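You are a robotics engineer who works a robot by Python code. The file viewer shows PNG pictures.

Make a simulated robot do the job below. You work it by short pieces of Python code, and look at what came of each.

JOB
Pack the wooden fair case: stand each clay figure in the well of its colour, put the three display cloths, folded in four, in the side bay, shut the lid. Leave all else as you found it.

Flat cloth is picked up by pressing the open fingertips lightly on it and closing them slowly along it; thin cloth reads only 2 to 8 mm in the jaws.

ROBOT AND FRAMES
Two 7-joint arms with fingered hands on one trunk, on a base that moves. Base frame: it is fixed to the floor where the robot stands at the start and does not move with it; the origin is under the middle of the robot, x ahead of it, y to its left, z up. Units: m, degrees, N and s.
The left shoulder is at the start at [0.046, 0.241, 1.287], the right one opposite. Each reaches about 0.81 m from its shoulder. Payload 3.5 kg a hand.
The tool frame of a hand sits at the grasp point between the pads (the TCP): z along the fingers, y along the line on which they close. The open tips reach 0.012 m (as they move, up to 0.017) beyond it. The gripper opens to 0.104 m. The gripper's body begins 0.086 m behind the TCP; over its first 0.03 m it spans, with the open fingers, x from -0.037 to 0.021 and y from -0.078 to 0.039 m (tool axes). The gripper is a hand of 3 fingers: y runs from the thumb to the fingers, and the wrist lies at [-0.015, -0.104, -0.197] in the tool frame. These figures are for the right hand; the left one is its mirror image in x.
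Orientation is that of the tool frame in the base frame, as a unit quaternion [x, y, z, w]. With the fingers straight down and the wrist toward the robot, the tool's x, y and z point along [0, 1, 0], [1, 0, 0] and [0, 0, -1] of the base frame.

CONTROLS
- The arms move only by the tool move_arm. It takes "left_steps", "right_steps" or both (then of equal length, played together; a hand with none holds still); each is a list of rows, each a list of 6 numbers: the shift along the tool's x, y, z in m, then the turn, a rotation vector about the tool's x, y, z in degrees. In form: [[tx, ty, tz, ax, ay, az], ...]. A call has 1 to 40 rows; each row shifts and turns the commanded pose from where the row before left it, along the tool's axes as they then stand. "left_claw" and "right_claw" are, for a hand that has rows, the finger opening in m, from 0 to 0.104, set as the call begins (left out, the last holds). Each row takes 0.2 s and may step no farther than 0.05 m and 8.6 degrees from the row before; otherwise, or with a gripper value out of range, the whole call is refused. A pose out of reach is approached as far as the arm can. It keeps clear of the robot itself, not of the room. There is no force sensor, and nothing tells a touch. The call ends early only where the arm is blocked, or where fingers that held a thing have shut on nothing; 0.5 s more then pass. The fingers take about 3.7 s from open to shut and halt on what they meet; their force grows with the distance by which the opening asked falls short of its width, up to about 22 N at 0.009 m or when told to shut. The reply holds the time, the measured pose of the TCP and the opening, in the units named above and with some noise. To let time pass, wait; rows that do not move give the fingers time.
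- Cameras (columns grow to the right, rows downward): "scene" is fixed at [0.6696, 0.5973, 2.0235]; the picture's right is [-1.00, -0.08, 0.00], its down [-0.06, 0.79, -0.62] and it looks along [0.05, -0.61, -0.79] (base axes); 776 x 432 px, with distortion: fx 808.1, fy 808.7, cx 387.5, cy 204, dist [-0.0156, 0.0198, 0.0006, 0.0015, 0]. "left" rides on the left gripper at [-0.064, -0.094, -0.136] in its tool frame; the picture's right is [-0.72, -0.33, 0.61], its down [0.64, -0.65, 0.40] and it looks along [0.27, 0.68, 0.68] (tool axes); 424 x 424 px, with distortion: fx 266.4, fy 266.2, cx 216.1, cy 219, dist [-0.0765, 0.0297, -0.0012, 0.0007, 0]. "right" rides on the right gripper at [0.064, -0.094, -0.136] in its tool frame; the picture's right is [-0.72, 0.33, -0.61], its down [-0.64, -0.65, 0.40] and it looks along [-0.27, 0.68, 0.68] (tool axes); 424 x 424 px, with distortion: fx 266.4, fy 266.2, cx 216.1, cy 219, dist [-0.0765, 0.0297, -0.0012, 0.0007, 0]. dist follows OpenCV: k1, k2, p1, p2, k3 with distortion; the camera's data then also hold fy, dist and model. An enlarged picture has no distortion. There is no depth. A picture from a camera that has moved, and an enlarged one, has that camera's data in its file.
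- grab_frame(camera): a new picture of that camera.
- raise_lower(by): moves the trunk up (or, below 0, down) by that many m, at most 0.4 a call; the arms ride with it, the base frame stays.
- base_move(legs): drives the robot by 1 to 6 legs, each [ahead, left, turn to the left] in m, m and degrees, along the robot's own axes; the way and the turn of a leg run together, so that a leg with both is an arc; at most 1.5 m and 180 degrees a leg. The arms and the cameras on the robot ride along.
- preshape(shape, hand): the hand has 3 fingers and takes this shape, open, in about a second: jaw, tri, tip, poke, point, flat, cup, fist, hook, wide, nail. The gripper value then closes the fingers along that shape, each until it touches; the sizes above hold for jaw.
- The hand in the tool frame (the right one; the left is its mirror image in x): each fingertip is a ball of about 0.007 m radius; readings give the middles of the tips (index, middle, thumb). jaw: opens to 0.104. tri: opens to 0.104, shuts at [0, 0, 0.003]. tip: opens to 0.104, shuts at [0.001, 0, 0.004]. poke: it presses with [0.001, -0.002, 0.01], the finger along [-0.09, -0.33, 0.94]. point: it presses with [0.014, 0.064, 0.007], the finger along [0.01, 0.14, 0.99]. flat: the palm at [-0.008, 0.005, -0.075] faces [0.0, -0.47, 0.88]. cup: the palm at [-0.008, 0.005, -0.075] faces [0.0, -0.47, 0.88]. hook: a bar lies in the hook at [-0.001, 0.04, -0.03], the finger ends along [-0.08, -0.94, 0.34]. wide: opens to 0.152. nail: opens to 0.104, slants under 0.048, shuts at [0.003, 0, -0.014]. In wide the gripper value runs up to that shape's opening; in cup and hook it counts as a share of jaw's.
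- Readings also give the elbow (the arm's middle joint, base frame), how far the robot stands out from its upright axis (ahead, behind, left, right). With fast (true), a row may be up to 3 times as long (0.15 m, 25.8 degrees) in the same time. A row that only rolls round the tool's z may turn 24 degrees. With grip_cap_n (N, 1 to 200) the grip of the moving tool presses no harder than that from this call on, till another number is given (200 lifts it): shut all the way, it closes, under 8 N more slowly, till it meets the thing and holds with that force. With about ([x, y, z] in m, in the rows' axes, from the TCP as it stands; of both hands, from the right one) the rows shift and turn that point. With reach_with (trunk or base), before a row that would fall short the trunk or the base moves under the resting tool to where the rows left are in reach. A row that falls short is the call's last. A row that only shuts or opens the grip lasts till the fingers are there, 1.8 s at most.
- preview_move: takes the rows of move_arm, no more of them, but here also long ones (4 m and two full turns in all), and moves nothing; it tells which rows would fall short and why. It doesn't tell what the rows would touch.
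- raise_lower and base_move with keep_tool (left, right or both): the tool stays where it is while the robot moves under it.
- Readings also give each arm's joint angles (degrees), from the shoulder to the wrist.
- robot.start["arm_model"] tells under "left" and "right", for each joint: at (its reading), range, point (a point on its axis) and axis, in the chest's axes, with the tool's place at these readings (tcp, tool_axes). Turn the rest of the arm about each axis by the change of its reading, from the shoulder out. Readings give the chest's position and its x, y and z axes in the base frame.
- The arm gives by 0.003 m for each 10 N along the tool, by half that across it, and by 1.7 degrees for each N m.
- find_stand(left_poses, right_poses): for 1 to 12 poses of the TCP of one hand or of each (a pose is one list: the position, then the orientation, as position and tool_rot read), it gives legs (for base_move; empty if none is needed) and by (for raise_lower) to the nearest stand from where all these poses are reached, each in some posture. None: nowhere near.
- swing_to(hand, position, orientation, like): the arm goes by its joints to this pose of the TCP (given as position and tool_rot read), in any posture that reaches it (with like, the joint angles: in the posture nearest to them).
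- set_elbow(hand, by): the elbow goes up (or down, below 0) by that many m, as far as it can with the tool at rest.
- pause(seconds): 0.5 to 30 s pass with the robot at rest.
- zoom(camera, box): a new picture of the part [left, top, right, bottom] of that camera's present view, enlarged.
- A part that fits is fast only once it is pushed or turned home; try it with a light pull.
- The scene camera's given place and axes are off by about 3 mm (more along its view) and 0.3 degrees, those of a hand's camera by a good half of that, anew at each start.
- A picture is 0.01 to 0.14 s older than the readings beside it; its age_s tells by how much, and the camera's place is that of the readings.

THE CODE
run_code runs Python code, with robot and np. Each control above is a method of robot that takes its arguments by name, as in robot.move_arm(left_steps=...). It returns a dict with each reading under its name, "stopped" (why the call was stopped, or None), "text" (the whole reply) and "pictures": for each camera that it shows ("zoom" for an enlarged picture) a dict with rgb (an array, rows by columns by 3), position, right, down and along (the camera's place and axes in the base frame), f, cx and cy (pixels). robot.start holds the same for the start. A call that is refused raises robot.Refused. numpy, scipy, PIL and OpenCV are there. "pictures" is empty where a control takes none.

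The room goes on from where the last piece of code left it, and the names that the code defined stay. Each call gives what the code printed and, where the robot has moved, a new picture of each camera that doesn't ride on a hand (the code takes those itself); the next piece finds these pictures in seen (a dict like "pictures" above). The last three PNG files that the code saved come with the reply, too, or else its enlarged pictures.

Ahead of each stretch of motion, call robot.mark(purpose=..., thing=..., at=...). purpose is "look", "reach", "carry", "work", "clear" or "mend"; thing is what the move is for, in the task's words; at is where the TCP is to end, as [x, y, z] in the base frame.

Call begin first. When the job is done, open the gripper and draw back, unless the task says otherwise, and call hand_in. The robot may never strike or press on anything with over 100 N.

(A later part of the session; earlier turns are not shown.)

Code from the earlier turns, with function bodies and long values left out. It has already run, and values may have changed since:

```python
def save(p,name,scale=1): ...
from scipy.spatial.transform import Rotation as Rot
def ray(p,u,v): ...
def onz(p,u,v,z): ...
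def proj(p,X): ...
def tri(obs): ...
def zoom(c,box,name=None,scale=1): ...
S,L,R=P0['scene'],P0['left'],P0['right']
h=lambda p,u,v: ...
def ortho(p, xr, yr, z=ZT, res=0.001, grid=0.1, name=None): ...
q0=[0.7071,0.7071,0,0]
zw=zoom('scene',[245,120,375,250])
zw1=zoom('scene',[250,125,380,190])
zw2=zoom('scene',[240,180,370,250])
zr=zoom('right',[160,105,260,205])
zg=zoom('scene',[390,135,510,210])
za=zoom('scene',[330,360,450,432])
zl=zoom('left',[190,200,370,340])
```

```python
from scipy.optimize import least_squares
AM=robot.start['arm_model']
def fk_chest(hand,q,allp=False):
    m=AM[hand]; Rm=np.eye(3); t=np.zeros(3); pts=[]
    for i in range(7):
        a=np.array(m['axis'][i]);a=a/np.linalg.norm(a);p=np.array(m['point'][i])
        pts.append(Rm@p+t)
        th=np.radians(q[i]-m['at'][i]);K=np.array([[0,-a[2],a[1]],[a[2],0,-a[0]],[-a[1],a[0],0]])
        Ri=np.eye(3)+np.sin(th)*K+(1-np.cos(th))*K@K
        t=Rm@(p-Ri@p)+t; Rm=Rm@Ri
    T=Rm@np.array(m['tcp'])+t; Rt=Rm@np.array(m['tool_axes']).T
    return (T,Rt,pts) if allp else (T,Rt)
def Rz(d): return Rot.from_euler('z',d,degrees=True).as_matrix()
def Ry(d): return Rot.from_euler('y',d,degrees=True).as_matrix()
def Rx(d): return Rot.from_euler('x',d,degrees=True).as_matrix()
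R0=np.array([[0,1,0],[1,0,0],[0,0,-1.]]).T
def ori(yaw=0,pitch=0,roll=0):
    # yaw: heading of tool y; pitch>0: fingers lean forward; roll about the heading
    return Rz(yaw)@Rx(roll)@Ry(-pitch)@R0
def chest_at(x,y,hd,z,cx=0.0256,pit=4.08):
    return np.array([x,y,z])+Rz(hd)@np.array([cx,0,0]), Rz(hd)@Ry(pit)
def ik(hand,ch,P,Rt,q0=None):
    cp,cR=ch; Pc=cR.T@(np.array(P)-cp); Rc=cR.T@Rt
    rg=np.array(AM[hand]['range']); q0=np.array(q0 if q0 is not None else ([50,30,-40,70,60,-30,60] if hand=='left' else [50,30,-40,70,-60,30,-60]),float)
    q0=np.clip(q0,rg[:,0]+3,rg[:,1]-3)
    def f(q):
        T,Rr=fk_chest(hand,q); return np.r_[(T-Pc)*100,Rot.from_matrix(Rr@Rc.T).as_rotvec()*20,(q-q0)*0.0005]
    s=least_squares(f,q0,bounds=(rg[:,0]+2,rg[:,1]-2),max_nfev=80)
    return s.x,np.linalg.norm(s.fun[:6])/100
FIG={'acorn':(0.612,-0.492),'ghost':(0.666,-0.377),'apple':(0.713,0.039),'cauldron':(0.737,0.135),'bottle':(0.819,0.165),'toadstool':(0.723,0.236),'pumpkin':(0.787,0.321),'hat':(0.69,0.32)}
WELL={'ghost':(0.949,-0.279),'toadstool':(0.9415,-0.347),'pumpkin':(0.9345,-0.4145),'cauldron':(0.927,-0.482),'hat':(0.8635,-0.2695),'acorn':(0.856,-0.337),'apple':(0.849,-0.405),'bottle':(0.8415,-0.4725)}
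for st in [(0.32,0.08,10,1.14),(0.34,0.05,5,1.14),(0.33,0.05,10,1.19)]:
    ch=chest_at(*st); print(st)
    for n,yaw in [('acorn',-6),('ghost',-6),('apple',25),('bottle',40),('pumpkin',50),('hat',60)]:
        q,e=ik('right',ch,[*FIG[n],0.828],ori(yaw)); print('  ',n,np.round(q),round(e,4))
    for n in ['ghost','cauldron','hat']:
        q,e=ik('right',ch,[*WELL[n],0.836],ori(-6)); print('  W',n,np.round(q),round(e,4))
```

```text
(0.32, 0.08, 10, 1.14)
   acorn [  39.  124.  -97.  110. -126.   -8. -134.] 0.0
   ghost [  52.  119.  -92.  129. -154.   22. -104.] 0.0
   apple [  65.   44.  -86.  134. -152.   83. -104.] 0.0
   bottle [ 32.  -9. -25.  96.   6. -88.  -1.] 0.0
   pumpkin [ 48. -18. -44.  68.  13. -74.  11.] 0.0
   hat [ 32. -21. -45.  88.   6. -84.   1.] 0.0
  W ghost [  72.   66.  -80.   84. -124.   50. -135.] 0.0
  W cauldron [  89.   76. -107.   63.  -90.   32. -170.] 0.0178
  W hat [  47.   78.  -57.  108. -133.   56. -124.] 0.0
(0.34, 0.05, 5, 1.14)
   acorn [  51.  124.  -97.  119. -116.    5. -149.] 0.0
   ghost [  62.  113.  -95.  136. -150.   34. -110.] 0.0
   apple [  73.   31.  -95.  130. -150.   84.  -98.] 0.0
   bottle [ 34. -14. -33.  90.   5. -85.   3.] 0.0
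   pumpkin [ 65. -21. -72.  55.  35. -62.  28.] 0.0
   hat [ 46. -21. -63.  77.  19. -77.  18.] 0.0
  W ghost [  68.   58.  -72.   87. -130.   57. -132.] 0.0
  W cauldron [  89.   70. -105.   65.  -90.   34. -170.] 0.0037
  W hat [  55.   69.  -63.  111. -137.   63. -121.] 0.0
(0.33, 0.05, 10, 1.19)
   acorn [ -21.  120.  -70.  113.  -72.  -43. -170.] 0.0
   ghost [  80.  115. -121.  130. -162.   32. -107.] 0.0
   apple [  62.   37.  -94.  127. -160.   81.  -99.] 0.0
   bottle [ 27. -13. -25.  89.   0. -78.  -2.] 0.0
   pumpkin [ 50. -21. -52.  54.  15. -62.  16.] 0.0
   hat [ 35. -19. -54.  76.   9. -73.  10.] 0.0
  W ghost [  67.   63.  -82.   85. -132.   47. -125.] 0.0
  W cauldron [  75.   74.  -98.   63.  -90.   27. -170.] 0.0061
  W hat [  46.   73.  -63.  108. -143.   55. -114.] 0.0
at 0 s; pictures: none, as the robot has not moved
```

```python
def ikm(hand,ch,P,Rt,q0,w=0.02):
    cp,cR=ch; Pc=cR.T@(np.array(P)-cp); Rc=cR.T@Rt
    rg=np.array(AM[hand]['range']); q0=np.clip(np.array(q0,float),rg[:,0]+3,rg[:,1]-3)
    def f(q):
        T,Rr,pts=fk_chest(hand,q,True)
        lim=np.maximum(0,25-np.minimum(q-rg[:,0],rg[:,1]-q))
        el=cp+cR@pts[3]
        return np.r_[(T-Pc)*1000,Rot.from_matrix(Rr@Rc.T).as_rotvec()*200,(q-q0)*0.002,lim*w,max(0,0.97-el[2])*10]
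    s=least_squares(f,q0,bounds=(rg[:,0]+1,rg[:,1]-1),max_nfev=150)
    q=s.x; el=cp+cR@fk_chest(hand,q,True)[2][3]
    return q,np.linalg.norm(s.fun[:6])/1000,np.minimum(q-rg[:,0],rg[:,1]-q).min(),el
qB=[50,60,-50,90,-125,70,-125];qA=[50,60,-50,90,55,-70,55]
for st in [(0.31,0.04,22,1.19),(0.31,0.04,22,1.24)]:
  ch=chest_at(*st); print(st)
  for q0 in (qB,qA):
    for n,yaw in [('acorn',-40),('ghost',-30),('apple',30),('bottle',40),('pumpkin',55),('hat',65)]:
        q,e,m,el=ikm('right',ch,[*FIG[n],0.828],ori(yaw),q0); print('  ',n,np.round(q),round(e,4),round(m),el.round(2))
    for n in ['ghost','cauldron','hat','bottle']:
        q,e,m,el=ikm('right',ch,[*WELL[n],0.836],ori(-15),q0); print('  W',n,np.round(q),round(e,4),round(m),el.round(2))
    print()
```

```text
(0.31, 0.04, 22, 1.19)
   acorn [  90.  145. -127.  123. -156.   37. -102.] 0.0 2 [ 0.3  -0.43  1.19]
   ghost [ 104.  138. -135.  137. -163.   56. -103.] 0.0 1 [ 0.33 -0.44  1.13]
   apple [  78.   48. -111.  133. -161.   74.  -85.] 0.0 3 [ 0.71 -0.28  1.12]
   bottle [  76.   30.  -97.   97. -143.   57. -114.] 0.0 21 [ 0.73 -0.18  1.1 ]
   pumpkin [  67.    2.  -80.   66. -139.   55. -143.] 0.0 25 [ 0.69 -0.05  1.06]
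   hat [  70.    4.  -91.   84. -140.   57. -133.] 0.0 24 [ 0.7  -0.06  1.06]
  W ghost [  38.   75.  -52.   93. -139.   55. -112.] 0.0 25 [ 0.61 -0.4   1.12]
  W cauldron [  36.   89.  -65.   69.  -98.   25. -151.] 0.0 21 [ 0.58 -0.44  1.17]
  W hat [  35.   88.  -61.  114. -148.   55.  -91.] 0.0 16 [ 0.58 -0.43  1.16]
  W bottle [  43.  104.  -85.   92. -128.   16. -114.] 0.0 36 [ 0.53 -0.45  1.22]

   acorn [  48.  125. -119.  123.  -15.  -34.  145.] 0.0 21 [ 0.43 -0.45  1.29]
   ghost [  59.  118. -116.  137.    1.  -50.  121.] 0.0 7 [ 0.45 -0.46  1.25]
   apple [ 37.  47. -66. 133.  15. -83.  66.] 0.0 11 [ 0.64 -0.31  1.01]
   bottle [ 56.  27. -69.  97.  30. -68.  48.] 0.0 47 [ 0.69 -0.19  1.02]
   pumpkin [ 65.   1. -77.  66.  39. -57.  34.] 0.0 24 [ 0.68 -0.05  1.05]
   hat [ 59.   3. -77.  83.  33. -64.  36.] 0.0 26 [ 0.67 -0.06  1.02]
  W ghost [ 38.  75. -52.  93.  41. -55.  68.] 0.0 51 [ 0.61 -0.4   1.12]
  W cauldron [ 35.  89. -63.  69.  82. -25.  29.] 0.0 58 [ 0.58 -0.44  1.17]
  W hat [ 35.  88. -61. 114.  32. -55.  89.] 0.0 30 [ 0.58 -0.43  1.16]
  W bottle [ 43. 104. -85.  92.  52. -16.  66.] 0.0 43 [ 0.53 -0.45  1.22]

(0.31, 0.04, 22, 1.24)
   acorn [ 101.  146. -136.  117. -161.   37. -105.] 0.0 1 [ 0.29 -0.43  1.19]
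   ghost [ 119.  146. -143.  128. -163.   55. -117.] 0.0072 1 [ 0.32 -0.41  1.12]
   apple [  91.   34. -136.  125. -163.   65.  -65.] 0.0078 1 [ 0.74 -0.21  1.2 ]
   bottle [  77.   26. -107.   90. -146.   49. -106.] 0.0 18 [ 0.73 -0.17  1.15]
   pumpkin [  65.   -1.  -85.   57. -139.   47. -143.] 0.0 22 [ 0.67 -0.04  1.09]
   hat [  70.    2. -101.   77. -141.   47. -128.] 0.0 23 [ 0.69 -0.05  1.11]
  W ghost [  46.   72.  -69.   86. -143.   47. -105.] 0.0 21 [ 0.63 -0.39  1.16]
  W cauldron [  38.   83.  -72.   62.  -96.   19. -153.] 0.0 19 [ 0.59 -0.42  1.19]
  W hat [  23.   81.  -54.  108. -155.   53.  -89.] 0.0 9 [ 0.59 -0.42  1.18]
  W bottle [  63.   97. -108.   86. -141.   14. -103.] 0.0 23 [ 0.54 -0.45  1.24]

   acorn [  56.  116. -129.  117.  -20.  -38.  150.] 0.0 18 [ 0.45 -0.46  1.3 ]
   ghost [  36.  104. -105.  129.  -11.  -54.  142.] 0.0 15 [ 0.52 -0.46  1.28]
   apple [ 31.  46. -67. 126.   8. -75.  66.] 0.0 18 [ 0.62 -0.31  1.04]
   bottle [ 51.  25. -70.  90.  25. -61.  47.] 0.0 48 [ 0.68 -0.18  1.05]
   pumpkin [ 63.  -1. -82.  57.  39. -48.  35.] 0.0 22 [ 0.67 -0.04  1.09]
   hat [ 55.   2. -80.  77.  30. -57.  35.] 0.0 25 [ 0.66 -0.06  1.05]
  W ghost [ 34.  70. -52.  86.  36. -50.  70.] 0.0 58 [ 0.62 -0.39  1.14]
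  W cauldron [ 26.  82. -57.  62.  82. -21.  26.] 0.0 60 [ 0.59 -0.42  1.18]
  W hat [ 28.  82. -60. 108.  25. -52.  92.] 0.0 36 [ 0.59 -0.42  1.18]
  W bottle [ 42.  97. -90.  86.  33. -13.  86.] 0.0 50 [ 0.55 -0.45  1.24]
at 0 s; pictures: none, as the robot has not moved
```

```python
ST={k:v for k,v in robot.start.items()}
CMD={}
def upd(r):
    for k,v in r.items():
        if k not in('pictures',): ST[k]=v
    return r
def meas(h): return np.array(ST[h+'_position'],float),Rot.from_quat(ST[h+'_tool_rot']).as_matrix()
def sync(h=None):
    for k in ([h] if h else ['left','right']): CMD[k]=meas(k)
sync()
def chest(): return np.array(ST['chest position']),np.array(ST['chest axes']).T
def ypr(Rm):
    M=Rm@R0.T; e=Rot.from_matrix(M).as_euler('ZXY',degrees=True); return np.round([e[0],-e[2],e[1]],1)
def show(hs=('left','right')):
    for h_ in hs:
        p,Rm=meas(h_); print(h_,p,'ypr',ypr(Rm),'err mm',np.round((p-CMD[h_][0])*1000,1),'w',ST[h_+'_gripper_width'],'q',ST[h_+'_joint angles'],'el',ST[h_+'_elbow'])
    print('t',ST['time'],'stopped',ST['stopped'],'base',ST['robot x, y, heading'],'chest',ST['chest position'],np.array(ST['chest axes'])[0])
def dense(start,wps,blend=0.04):
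    # wps: list of (pos,R or None); returns dense positions, rotations, and a 'cost' coordinate
    Ps=[np.array(start[0],float)];Rs=[start[1]]
    for w in wps:
        Ps.append(np.array(w[0],float) if w[0] is not None else Ps[-1]); Rs.append(w[1] if w[1] is not None else Rs[-1])
    n=len(Ps)-1
    Ls=[max(np.linalg.norm(Ps[i+1]-Ps[i]),Rot.from_matrix(Rs[i].T@Rs[i+1]).magnitude()*0.33,1e-6) for i in range(n)]
    cs=np.r_[0,np.cumsum(Ls)]
    def at(s):
        i=int(np.clip(np.searchsorted(cs,s,side='right')-1,0,n-1)); f=(s-cs[i])/Ls[i]
        return Ps[i]+f*(Ps[i+1]-Ps[i]), Rs[i]@Rot.from_rotvec(Rot.from_matrix(Rs[i].T@Rs[i+1]).as_rotvec()*f).as_matrix()
    bl=[0]+[min(blend,0.5*Ls[i-1],0.5*Ls[i]) for i in range(1,n)]+[0]
    def ev(s):
        p,Rm=at(s)
        for i in range(1,n):
            if bl[i]>0 and abs(s-cs[i])<bl[i]:
                t=(s-cs[i]+bl[i])/(2*bl[i]); a=at(cs[i]-bl[i])[0]; b=at(cs[i]+bl[i])[0]
                p=(1-t)**2*a+2*t*(1-t)*Ps[i]+t*t*b
        return p,Rm
    return ev,cs[-1]
def profile(Lt,v,v0=0.015,v1=0.008,acc=0.014):
    # fractions of the way per row, easing in and out
    for n in range(1,400):
        st=np.array([min(v,v0+acc*i,v1+acc*(n-1-i)) for i in range(n)])
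        if st.sum()>=Lt-1e-9: return np.cumsum(st)/st.sum()
def rows_from(start,poses):
    p,Rm=start; out=[]
    for P,Q in poses:
        out.append([float(x) for x in np.r_[Rm.T@(P-p),np.degrees(Rot.from_matrix(Rm.T@Q).as_rotvec())]]); p,Rm=P,Q
    return out
def plan(left=None,right=None,v=0.046,blend=0.04,v0=0.015,v1=0.008):
    D={h_:dense(CMD[h_],w,blend) for h_,w in(('left',left),('right',right)) if w}
    fr=profile(max(d[1] for d in D.values()),v,min(v,v0),min(v,v1))
    return {h_:[d[0](f*d[1]) for f in fr] for h_,d in D.items()}
def run(poses,lc=None,rc=None,pre=True,quiet=False,**kw):
    n=len(next(iter(poses.values()))); r=None
    for a in range(0,n,40):
        args={h_+'_steps':rows_from(CMD[h_],ps[a:a+40]) for h_,ps in poses.items()}
        if pre and 'reach_with' not in kw:
            t=robot.preview_move(**args)
            if not preview_ok(t): print('PREVIEW:',t['text']); raise RuntimeError('preview')
        if lc is not None: args['left_claw']=lc
        if rc is not None: args['right_claw']=rc
        r=upd(robot.move_arm(**args,**kw))
        for h_,ps in poses.items(): CMD[h_]=ps[a:a+40][-1]
        if r['stopped']:
            print('STOPPED',r['text']); sync(); break
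    if not quiet: show(tuple(poses.keys()))
    return r
def go(left=None,right=None,lc=None,rc=None,v=0.046,blend=0.04,v0=0.015,v1=0.008,**kw):
    return run(plan(left,right,v,blend,v0,v1),lc,rc,**kw)
def quat(Rm): return [float(x) for x in Rot.from_matrix(Rm).as_quat()]
t=robot.preview_move(right_steps=[[0,0.02,0,0,0,0]]); print(t)
t=robot.preview_move(right_steps=[[0,0.5,0,0,0,0]]); print(t)
q,e,m,el=ikm('right',chest(),[0.27,-0.49,1.08],ori(-48),qA); print(q,e,m,el)
```

```text
{'stopped': None, 'text': 'every row is in reach\nright fingertips at the last pose, as now bent (base frame): [[0.497, -0.308, 1.098], [0.498, -0.325, 1.097], [0.38, -0.314, 1.099]]', 'every row is in reach': '', 'right fingertips at the last pose, as now bent (base frame)': [[0.497, -0.308, 1.098], [0.498, -0.325, 1.097], [0.38, -0.314, 1.099]], 'pictures': {}}
{'stopped': None, 'text': 'right hand would fall short: row 1 (row 1: joint 7 at its end (1 is at the shoulder); short by 0.199 m and 0.0 degrees; no clear posture reaches the last pose from here; it does with the base 0.3 m ahead and 0.0 to the left; with reach_with the robot looks for a place from which the rows are in reach)\nright fingertips at the last pose, as now bent (base frame): [[0.977, -0.307, 1.099], [0.978, -0.324, 1.098], [0.86, -0.313, 1.1]]', 'right hand would fall short': 'row 1 (row 1: joint 7 at its end (1 is at the shoulder); short by 0.199 m and 0.0 degrees; no clear posture reaches the last pose from here; it does with the base 0.3 m ahead and 0.0 to the left; with reach_with the robot looks for a place from which the rows are in reach)', 'right fingertips at the last pose, as now bent (base frame)': [[0.977, -0.307, 1.099], [0.978, -0.324, 1.098], [0.86, -0.313, 1.1]], 'pictures': {}}
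[ 66.4214 119.7421 -73.5766 143.      54.4515 -67.4823  85.4259] 0.005470240190601682 1.0000000000000284 [-0.062  -0.516   1.3522]
at 0 s; pictures: scene
```

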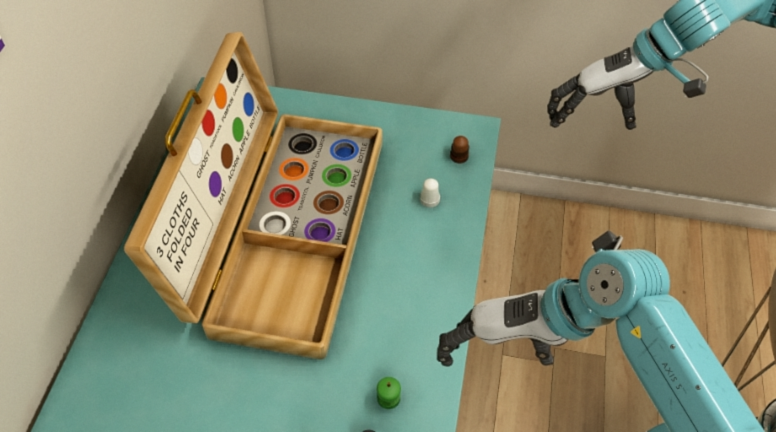

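```python
def preview_ok(t): return t['text'].startswith('every row is in reach')
tgt=[0.36,-0.46,1.05]
q,e,m,el=ikm('right',chest(),tgt,ori(-35),qA); print(q,e,m,el)
qs=np.array(ST['right_joint angles']);cp,cR=chest()
for f in np.linspace(0,1,6): print((cp+cR@fk_chest('right',qs+f*(q-qs))[0]))
robot.mark(purpose='reach',thing='ghost figure',at=tgt)
r=upd(robot.swing_to(hand='right',position=tgt,orientation=quat(ori(-35)),like=[float(x) for x in q])); print(r['text']); sync()
```

```text
[ 50.9913 101.6188 -60.8914 133.5698  48.3177 -65.7155  82.9241] 1.9050210877866047e-06 10.430154667260382 [ 0.0287 -0.541   1.3216]
[ 0.4194 -0.3133  1.1018]
[ 0.3809 -0.1738  1.1519]
[ 0.4151 -0.157   1.2552]
[ 0.4921 -0.26    1.2589]
[ 0.4827 -0.387   1.1542]
[ 0.36 -0.46  1.05]
time: 4.3
left_position: [0.5748, 0.1315, 1.1464]
left_tool_rot: [0.707, 0.707, 0.0, 0.0]
left_gripper_width: 0.1036
left_shape: jaw
left_fingertips: [[-0.0054, 0.0583, 0.0032], [0.0113, 0.0593, 0.0043], [-0.0002, -0.0579, 0.0012]]
left_joint angles: [97.6, 32.1, -84.2, 93.7, 60.9, -79.8, 62.8]
left_elbow: [0.316, 0.377, 1.306]
right_position: [0.3595, -0.4608, 1.0497]
right_tool_rot: [0.888, 0.459, 0.0, -0.002]
right_gripper_width: 0.1037
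right_shape: jaw
right_fingertips: [[0.0065, 0.0577, 0.0032], [-0.0106, 0.0598, 0.0042], [-0.0002, -0.0597, 0.0018]]
right_joint angles: [46.3, 102.4, -56.9, 133.5, 48.6, -64.7, 83.9]
right_elbow: [0.03, -0.54, 1.327]
trunk travel left (down, up): [-0.382, 0.372]
robot x, y, heading: [-0.0011, 0.0033, 0.0]
stands out: [0.65, 0.24, 0.44, 0.61]
chest position: [0.0256, -0.0, 1.2879]
chest axes: [[0.9975, 0.0, -0.0712], [0.0, 1.0, 0.0], [0.0712, 0.0, 0.9975]]
at 4 s; pictures: scene
```

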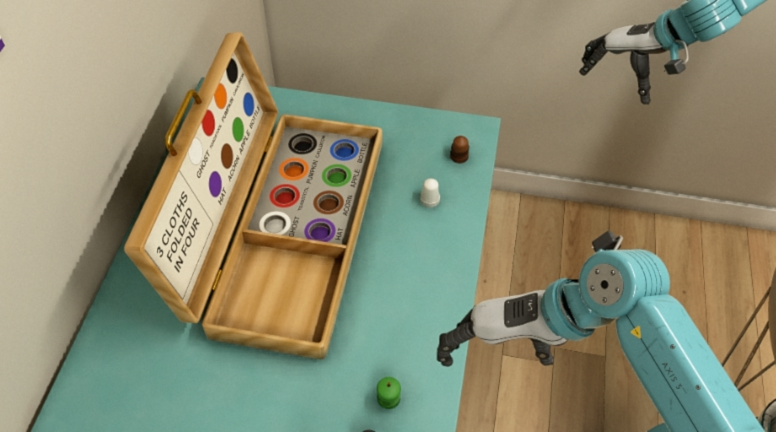

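```python
OBS=[]  # pictures for calibration
robot.mark(purpose='reach',thing='ghost figure',at=[0.80,-0.25,1.05])
r=upd(robot.base_move(legs=[[0.30,-0.015,22]])); print(r['text']); sync()
def snap(c,name=None,scale=2):
    r=robot.grab_frame(camera=c); p=r['pictures'][c]
    if name: save(p,name,scale)
    return p
pl=snap('left','l.png');pr=snap('right','r.png')
```

```text
time: 6.7
left_position: [0.7782, 0.3824, 1.146]
left_tool_rot: [0.558, 0.83, -0.001, -0.001]
left_gripper_width: 0.1036
left_shape: jaw
left_fingertips: [[-0.0054, 0.0583, 0.0032], [0.0113, 0.0593, 0.0043], [-0.0002, -0.0579, 0.0012]]
left_joint angles: [97.6, 32.1, -84.2, 93.7, 60.9, -79.8, 62.9]
left_elbow: [0.445, 0.511, 1.306]
right_position: [0.8028, -0.2465, 1.0499]
right_tool_rot: [0.782, 0.623, 0.0, -0.001]
right_gripper_width: 0.1037
right_shape: jaw
right_fingertips: [[0.0065, 0.0577, 0.0032], [-0.0106, 0.0598, 0.0042], [-0.0002, -0.0597, 0.0018]]
right_joint angles: [46.3, 102.3, -56.9, 133.5, 48.6, -64.8, 83.8]
right_elbow: [0.527, -0.446, 1.327]
trunk travel left (down, up): [-0.382, 0.372]
robot x, y, heading: [0.2936, 0.0415, 22.3]
stands out: [0.65, 0.24, 0.44, 0.61]
chest position: [0.3193, 0.0532, 1.2879]
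chest axes: [[0.9235, 0.3769, -0.0716], [-0.3779, 0.9259, -0.0002], [0.0662, 0.0272, 0.9974]]
at 7 s; pictures: scene, l.png, r.png
```

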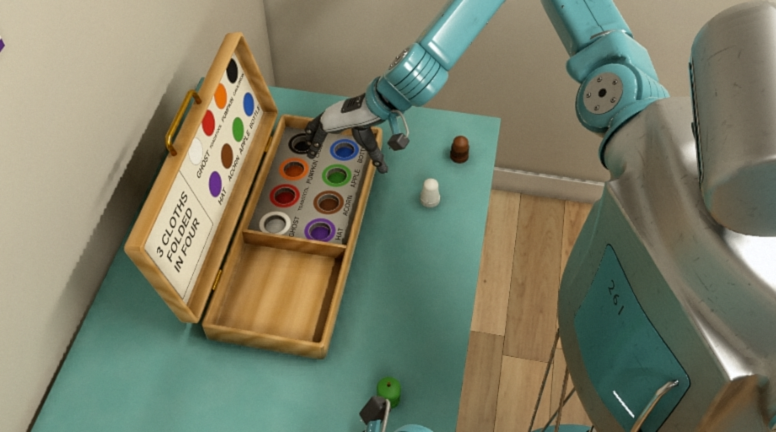

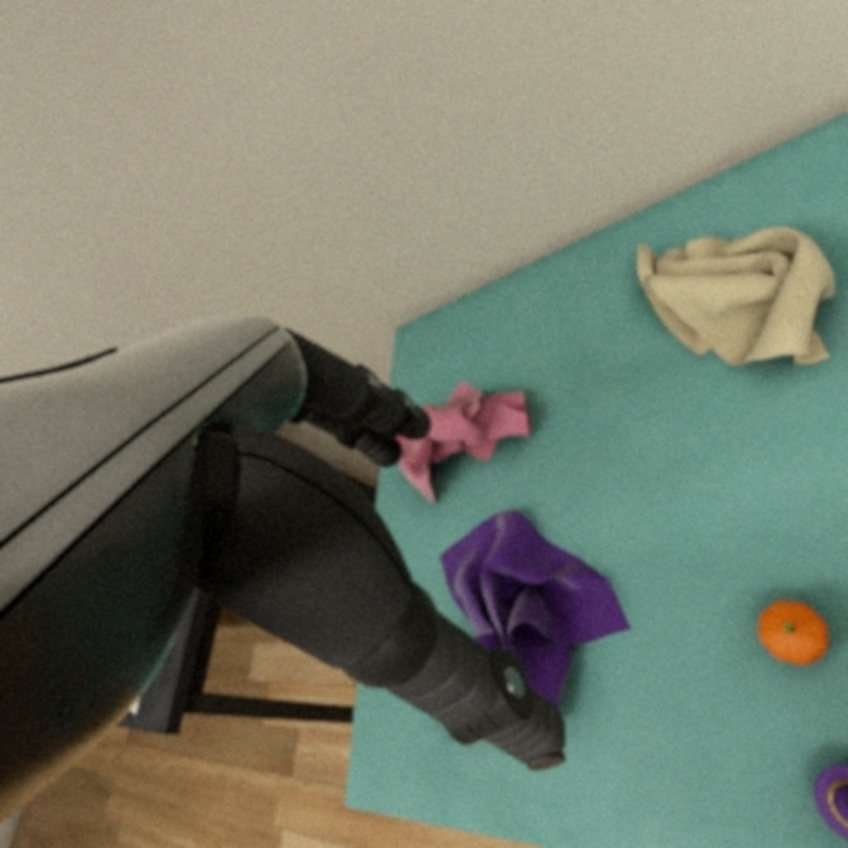

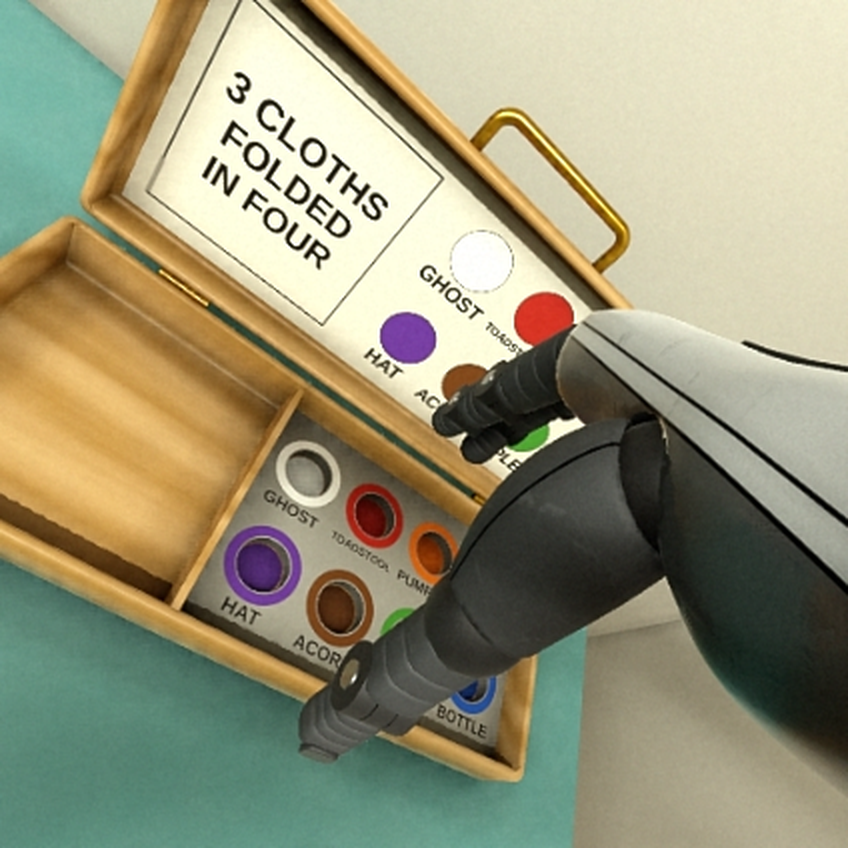

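```python
PL1=pl
ortho(pl,(0.6,1.4),(0.0,0.9),res=0.001,name='o1.png')
def zoom_at(c,X,rad,name=None,scale=1,p=None):
    p=p or snap(c); X=np.array(X,float)
    uv=proj(p,X)[0]; d=(X-p['position'])@p['along']; s=max(p['f']*rad/d,12)
    H,W=p['rgb'].shape[:2]
    sx=s*(W/H if c=='scene' else 1)
    sx=min(sx,W/2); s=min(s,H/2)
    u=np.clip(uv[0],sx,W-sx); v=np.clip(uv[1],s,H-s)
    return zoom(c,[int(u-sx),int(v-s),int(u+sx),int(v+s)],name,scale)
zA=zoom_at('right',[0.90,-0.31,0.8175],0.10)
ortho(zA,(0.78,1.02),(-0.44,-0.20),z=0.8175,res=0.00025,grid=0.02,name='o3.png');
```

```text
at 7 s; pictures: o1.png, o3.png
```

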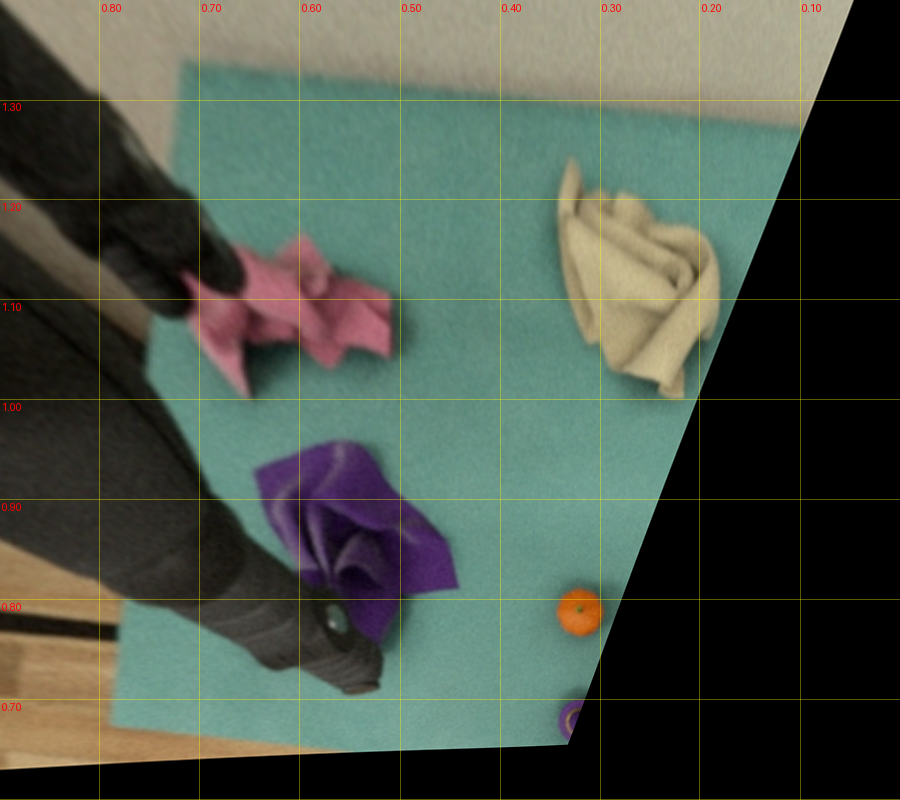

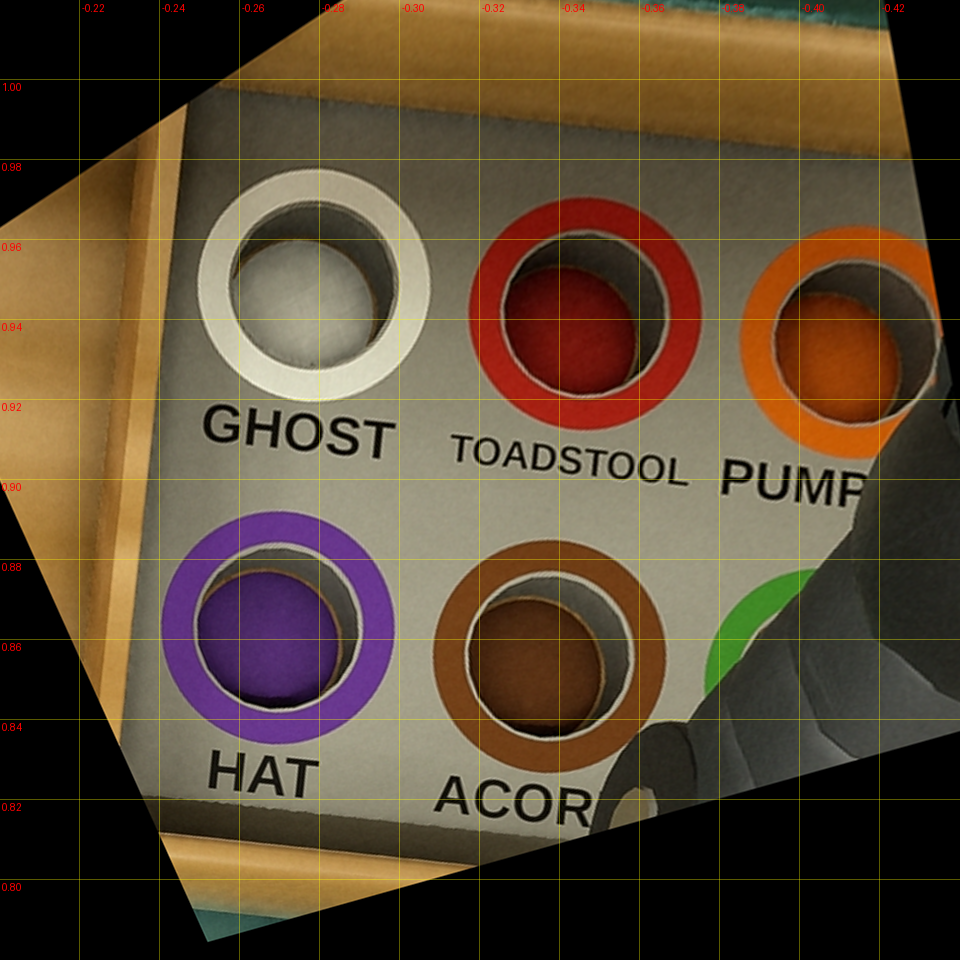

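```python
w0=np.array([0.9485,-0.2786]);stp=np.array([-0.0072,-0.0678]);row=np.array([-0.0855,0.0089])
for i,n in enumerate(['ghost','toadstool','pumpkin','cauldron']): WELL[n]=w0+i*stp
for i,n in enumerate(['hat','acorn','apple','bottle']): WELL[n]=w0+i*stp+row
FIG.update(ghost=(0.6642,-0.3752),acorn=(0.610,-0.4905),apple=(0.7115,0.0408),hat=(0.679,0.321),pumpkin=(0.788,0.320))
for dz in (0,-0.05):
    cp,cR=chest(); ch=(cp+[0,0,dz],cR); print(dz)
    for n,yaw in [('acorn',-30),('ghost',-20),('apple',30),('bottle',40),('pumpkin',55),('hat',60)]:
      for z in (0.828,0.92):
        q,e,m,el=ikm('right',ch,[*FIG[n],z],ori(yaw),qA); print('  ',n,np.round(q),round(e,4),round(m),el.round(2))
    for n in ['ghost','cauldron','hat','bottle']:
        q,e,m,el=ikm('right',ch,[*WELL[n],0.836],ori(-12),qA); print('  W',n,np.round(q),round(e,4),round(m),el.round(2))
```

```text
0
   acorn [  53.  103. -135.  105.  -38.  -39.  168.] 0.0 4 [ 0.49 -0.46  1.3 ]
   acorn [  55.  126. -122.  119.  -22.  -26.  140.] 0.0 21 [ 0.4  -0.45  1.38]
   ghost [ 25.  96. -99. 118. -22. -48. 147.] 0.0 25 [ 0.54 -0.44  1.29]
   ghost [  66.  120. -120.  132.   -0.  -40.  110.] 0.0 12 [ 0.42 -0.46  1.33]
   apple [ 28.  44. -67. 116.   5. -66.  66.] 0.0 28 [ 0.6  -0.3   1.07]
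   apple [ 37.  48. -65. 130.  16. -80.  65.] 0.0 14 [ 0.63 -0.3   1.11]
   bottle [ 48.  23. -70.  80.  24. -52.  45.] 0.0 46 [ 0.66 -0.17  1.09]
   bottle [ 56.  28. -69.  94.  31. -65.  46.] 0.0 50 [ 0.68 -0.19  1.12]
   pumpkin [ 61.  -5. -85.  42.  43. -37.  29.] 0.0 18 [ 0.64 -0.01  1.13]
   pumpkin [ 65.   2. -75.  63.  39. -55.  31.] 0.0 25 [ 0.67 -0.04  1.14]
   hat [ 53.  -0. -84.  69.  25. -51.  43.] 0.0 23 [ 0.63 -0.05  1.09]
   hat [ 58.   3. -78.  84.  29. -66.  42.] 0.0 26 [ 0.65 -0.06  1.11]
  W ghost [ 33.  63. -52.  74.  35. -42.  63.] 0.0 70 [ 0.61 -0.37  1.16]
  W cauldron [ 21.  65. -31.  42.  86. -27.  -5.] 0.0 40 [ 0.59 -0.39  1.16]
  W hat [ 22.  75. -55.  97.  22. -45.  87.] 0.0 47 [ 0.58 -0.41  1.19]
  W bottle [ 10.  87. -60.  73.  31.  -6.  85.] 0.0 60 [ 0.56 -0.43  1.25]
-0.05
   acorn [  58.  118. -130.  113.  -29.  -30.  149.] 0.0 17 [ 0.43 -0.46  1.29]
   acorn [  42.  133. -111.  124.  -24.  -22.  147.] 0.0 14 [ 0.41 -0.43  1.38]
   ghost [  45.  107. -112.  126.  -16.  -44.  135.] 0.0 18 [ 0.49 -0.45  1.28]
   ghost [  51.  126. -103.  138.    6.  -37.  112.] 0.0 6 [ 0.42 -0.45  1.34]
   apple [ 32.  46. -66. 124.  10. -74.  65.] 0.0 20 [ 0.61 -0.3   1.04]
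   apple [ 43.  49. -63. 136.  23. -87.  66.] 0.0 8 [ 0.64 -0.3   1.07]
   bottle [ 51.  26. -69.  88.  27. -60.  45.] 0.0 49 [ 0.67 -0.18  1.05]
   bottle [ 60.  29. -66.  99.  35. -72.  46.] 0.0 43 [ 0.69 -0.19  1.09]
   pumpkin [ 64.  -0. -81.  55.  41. -47.  32.] 0.0 23 [ 0.66 -0.03  1.09]
   pumpkin [ 69.   3. -73.  69.  42. -61.  32.] 0.0 26 [ 0.68 -0.05  1.11]
   hat [ 57.   2. -82.  78.  28. -58.  44.] 0.0 25 [ 0.65 -0.05  1.06]
   hat [ 63.   3. -76.  89.  34. -72.  43.] 0.0 26 [ 0.67 -0.05  1.09]
  W ghost [ 36.  69. -52.  82.  39. -47.  63.] 0.0 62 [ 0.61 -0.38  1.14]
  W cauldron [ 21.  77. -43.  54.  89. -26.   9.] 0.0 52 [ 0.58 -0.41  1.16]
  W hat [ 29.  82. -59. 105.  28. -48.  87.] 0.0 39 [ 0.58 -0.42  1.18]
  W bottle [ 35.  95. -82.  81.  49.  -9.  68.] 0.0 52 [ 0.55 -0.44  1.24]
at 7 s; pictures: none, as the robot has not moved
```

```python
robot.mark(purpose='reach',thing='ghost figure',at=[*FIG['ghost'],0.828])
go(right=[([0.68,-0.36,0.95],ori(-14)),([*FIG['ghost'],0.885],ori(-14))],left=[([0.74,0.64,1.12],ori(22))],rc=0.064)
print(ST['right_fingertips'])
pr=snap('right','r.png');pl=snap('left','l.png')
zg=zoom_at('right',[*FIG['ghost'],0.82],0.05,'z1.png',2)
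```

```text
left [0.7397 0.6398 1.1203] ypr [22.2 -0.  -0.2] err mm [-0.3 -0.2  0.3] w 0.1036 q [91.8, 50.4, -79.3, 68.2, 73.7, -62.4, 19.4] el [0.364, 0.563, 1.283]
right [ 0.6645 -0.3747  0.8848] ypr [-13.8   0.1   0.2] err mm [ 0.3  0.5 -0.2] w 0.0647 q [58.3, 112.0, -121.1, 125.8, -16.6, -37.2, 125.3] el [0.463, -0.461, 1.327]
t 8.9 stopped None base [0.294, 0.0416, 22.3] chest [0.3196, 0.0529, 1.2876] [ 0.9234  0.377  -0.0715]
[[0.0061, 0.039, 0.004], [-0.0107, 0.0391, 0.0036], [-0.0003, -0.0401, 0.0021]]
at 9 s; pictures: scene, r.png, l.png, z1.png
```

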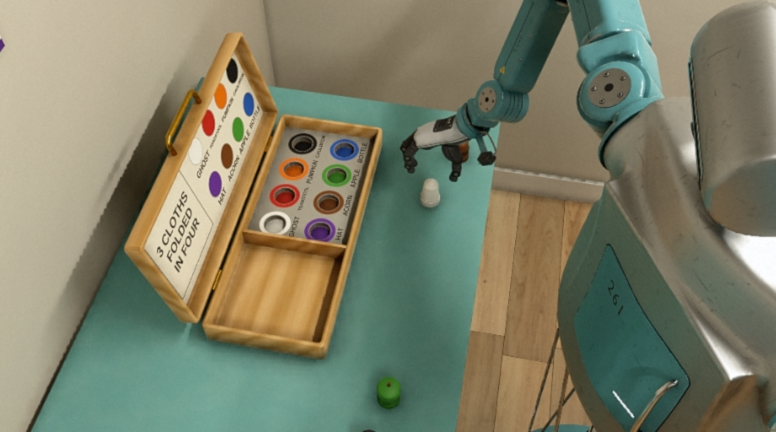

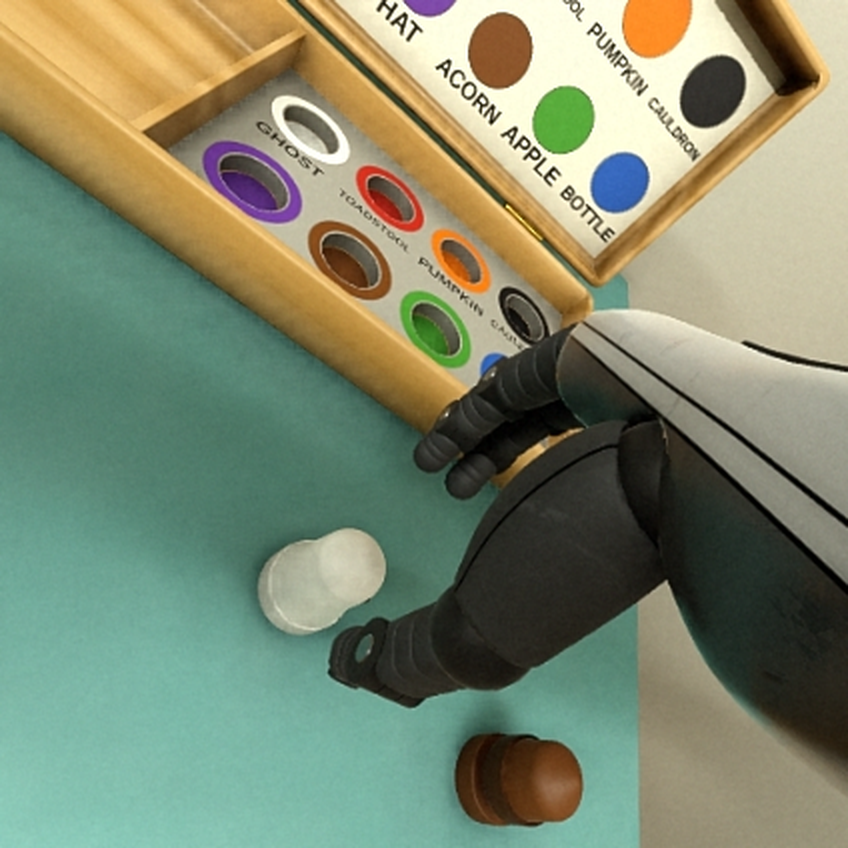

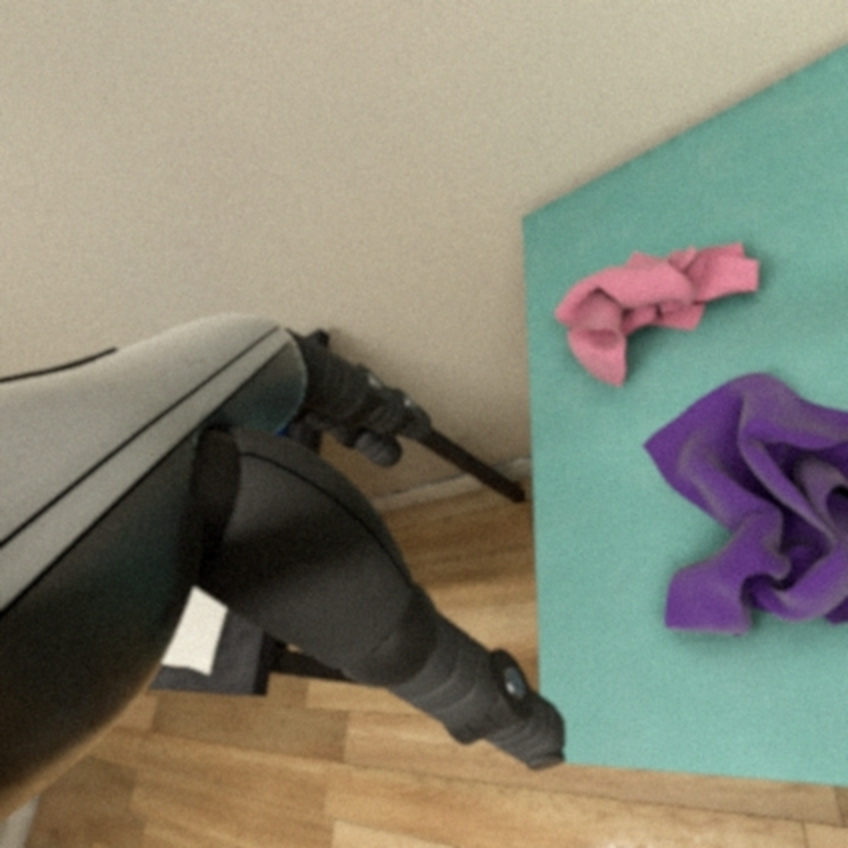

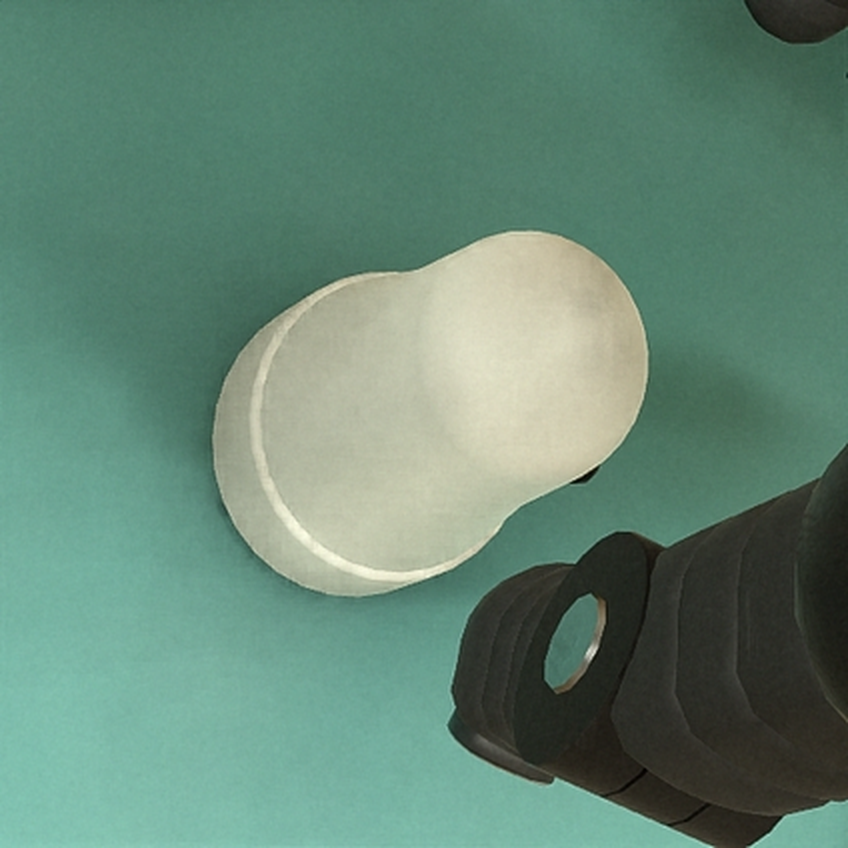

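```python
from scipy.ndimage import map_coordinates,gaussian_filter,gaussian_filter1d
def sample(p,X,sig=0.7):
    uv=proj(p,X.reshape(-1,3)); im=p['rgb'].astype(float)
    out=np.stack([map_coordinates(gaussian_filter(im[...,c],sig),[uv[:,1],uv[:,0]],order=1,cval=np.nan) for c in range(3)],-1)
    return out.reshape(X.shape[:-1]+(3,))
def edge_pts(p,c,z,r,angs,win=0.003):
    rr=np.arange(-win,win+1e-9,0.0001)+r; a=np.radians(angs)
    X=np.stack([c[0]+np.outer(np.cos(a),rr),c[1]+np.outer(np.sin(a),rr),np.full((len(a),len(rr)),z)],-1)
    v=sample(p,X); g=np.linalg.norm(gaussian_filter1d(np.nan_to_num(v),1.5,axis=1,order=1),axis=-1); g[np.isnan(v).any((1,2))]=0
    i=g.argmax(1); ok=(g.max(1)>0.8)&(i>0)&(i<len(rr)-1)
    return X[np.arange(len(a)),i][ok]
def fitc(E,c,r=None):
    if r is None:
        s=least_squares(lambda x:np.hypot(E[:,0]-x[0],E[:,1]-x[1])-x[2],[c[0],c[1],0.025],loss='cauchy',f_scale=0.0002)
    else: s=least_squares(lambda x:np.hypot(E[:,0]-x[0],E[:,1]-x[1])-r,[c[0],c[1]],loss='cauchy',f_scale=0.0002)
    return s.x,float(np.median(abs(s.fun))),len(E)
def ring(p,c,z,r=0.029,angs=np.arange(0,360,4),free=True):
    for win in (0.004,0.002):
        E=edge_pts(p,c,z,r,angs,win); x,e,n=fitc(E,c,None if free else r); c=x[:2]
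    return x,e,n
def facing(p,c,half=75):
    d=p['position'][:2]-np.array(c[:2]); a=np.degrees(np.arctan2(d[1],d[0])); return np.arange(a-half,a+half+1,3)
ZI=0.8175
zB=zoom_at('right',[0.89,-0.32,ZI],0.10)
for n in ['ghost','toadstool','hat','acorn']:
    print(n)
    o=[]
    for nm,p in (('A',zA),('B',zB),('R0',zr),('S',zw2)):
        x,e,k=ring(p,WELL[n],ZI); print('   ',nm,x,round(e*1000,2),k); o.append((p,*proj(p,[x[0],x[1],ZI])[0]))
    print('  tri',tri(o[:3]))
zs=zoom('scene',[390,135,510,210])
for z in (0.7955,):
    for nm,p in (('hand',zg),('scene',zs)):
        print(nm,z,ring(p,FIG['ghost'],z,0.019,facing(p,FIG['ghost'])),ring(p,FIG['ghost'],z,0.019,facing(p,FIG['ghost']),free=False))
ortho(zg,(0.63,0.73),(-0.43,-0.34),z=0.7955,res=0.000125,grid=0.01,name='o1.png');
```

```text
ghost
    A [ 0.9488 -0.2784  0.029 ] 0.07 90
    B [ 0.9494 -0.2781  0.029 ] 0.1 90
    R0 [ 0.9474 -0.278   0.029 ] 0.11 90
    S [ 0.9509 -0.2799  0.029 ] 0.05 89
  tri (array([ 0.9486, -0.2781,  0.8174]), [0.0003, 0.0004, 0.0006])
toadstool
    A [ 0.9416 -0.3462  0.0291] 0.05 90
    B [ 0.9423 -0.3458  0.0289] 0.13 90
    R0 [ 0.9404 -0.3455  0.0289] 0.12 90
    S [ 0.9435 -0.3475  0.029 ] 0.01 90
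  tri (array([ 0.9413, -0.3457,  0.8177]), [0.0004, 0.0004, 0.0007])
hat
    A [ 0.8632 -0.2694  0.0291] 0.03 90
    B [ 0.8641 -0.2689  0.0291] 0.08 90
    R0 [ 0.8623 -0.2688  0.029 ] 0.13 90
    S [ 0.8653 -0.2703  0.0291] 0.05 90
  tri (array([ 0.863 , -0.269 ,  0.8178]), [0.0003, 0.0005, 0.0006])
acorn
    A [ 0.856  -0.3373  0.0291] 0.1 90
    B [ 0.8569 -0.3368  0.0291] 0.06 90
    R0 [ 0.8552 -0.3365  0.0289] 0.12 90
    S [ 0.8579 -0.338   0.029 ] 0.02 90
  tri (array([ 0.8557, -0.3367,  0.8179]), [0.0004, 0.0004, 0.0006])
hand 0.7955 (array([ 0.6671, -0.3756,  0.0196]), 2.806274339879969e-05, 51) (array([ 0.6667, -0.3751]), 0.00011082639281641271, 51)
scene 0.7955 (array([ 0.6664, -0.3778,  0.0191]), 3.528061488475634e-05, 51) (array([ 0.6664, -0.3777]), 2.8123114426095025e-05, 51)
at 9 s; pictures: o1.png
```

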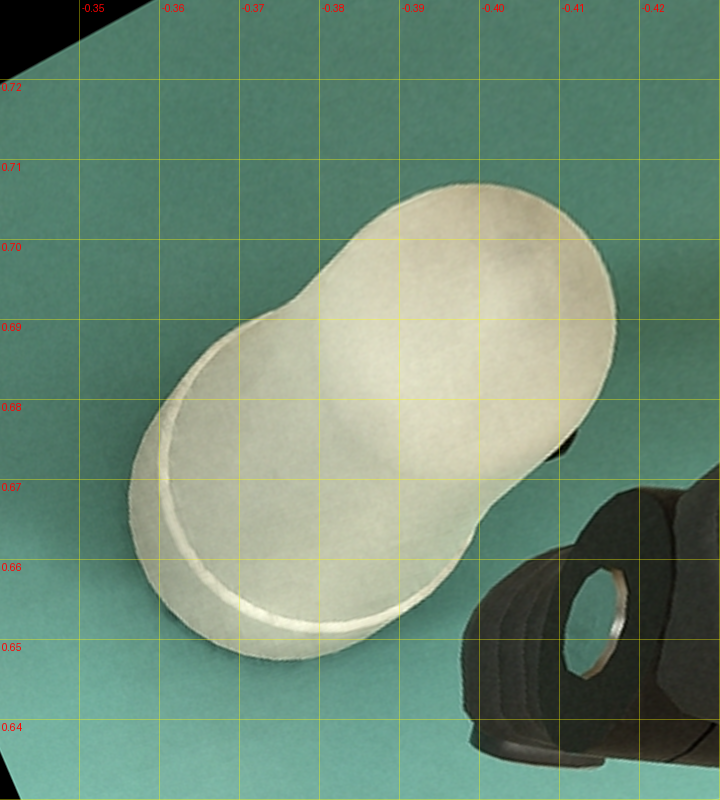

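```python
ZT=0.7975; ZI=0.8177
FIG['ghost']=(0.6652,-0.3745)
def hold(h_,n=1): return [CMD[h_]]*n
def grip(h_,w,n=1,**kw):
    return run({h_:hold(h_,n)},pre=False,**{('lc' if h_=='left' else 'rc'):w},**kw)
def gpos(n,yaw,z): return np.r_[FIG[n],z]+0.002*ori(yaw)[:,0]
robot.mark(purpose='reach',thing='ghost figure',at=list(gpos('ghost',-14,0.8325)))
go(right=[(gpos('ghost',-14,0.8325),ori(-14))],rc=0.05,v=0.02)
grip('right',0.0,grip_cap_n=9)
print(ST['right_fingertips'])
zg=zoom_at('right',[*FIG['ghost'],0.82],0.05,'z1.png',2)
zs=zoom_at('scene',[*FIG['ghost'],0.84],0.07,'z2.png')
for z in (0.7985,):
    for nm,p in (('hand',zg),('scene',zs)):
        print(nm,z,ring(p,FIG['ghost'],z,0.019,facing(p,FIG['ghost'])),ring(p,FIG['ghost'],z,0.019,facing(p,FIG['ghost']),free=False))
```

```text
right [ 0.6656 -0.3723  0.8322] ypr [-13.9   0.1   0.2] err mm [-0.1  0.3 -0.3] w 0.0494 q [56.4, 99.5, -127.4, 117.2, -25.9, -42.4, 140.2] el [0.513, -0.453, 1.29]
t 10.2 stopped None base [0.294, 0.0416, 22.3] chest [0.3191, 0.0528, 1.2882] [ 0.9235  0.377  -0.0709]
right [ 0.6656 -0.3724  0.8322] ypr [-13.8   0.1   0.2] err mm [-0.1  0.2 -0.3] w 0.0252 q [56.4, 99.6, -127.4, 117.2, -25.9, -42.4, 140.1] el [0.513, -0.453, 1.29]
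t 11.8 stopped None base [0.294, 0.0416, 22.3] chest [0.3194, 0.0529, 1.2881] [ 0.9235  0.377  -0.0711]
[[0.0066, 0.0196, 0.0043], [-0.0107, 0.0186, 0.004], [0.0003, -0.0211, 0.0032]]
hand 0.7985 (array([ 0.6664, -0.3758,  0.0195]), 4.996522758491523e-05, 49) (array([ 0.6662, -0.3753]), 9.657938469958063e-05, 49)
scene 0.7985 (array([ 0.6659, -0.3759,  0.019 ]), 3.828468044076924e-05, 51) (array([ 0.6659, -0.3759]), 3.2589029607503484e-05, 51)
at 12 s; pictures: scene, z1.png, z2.png
```

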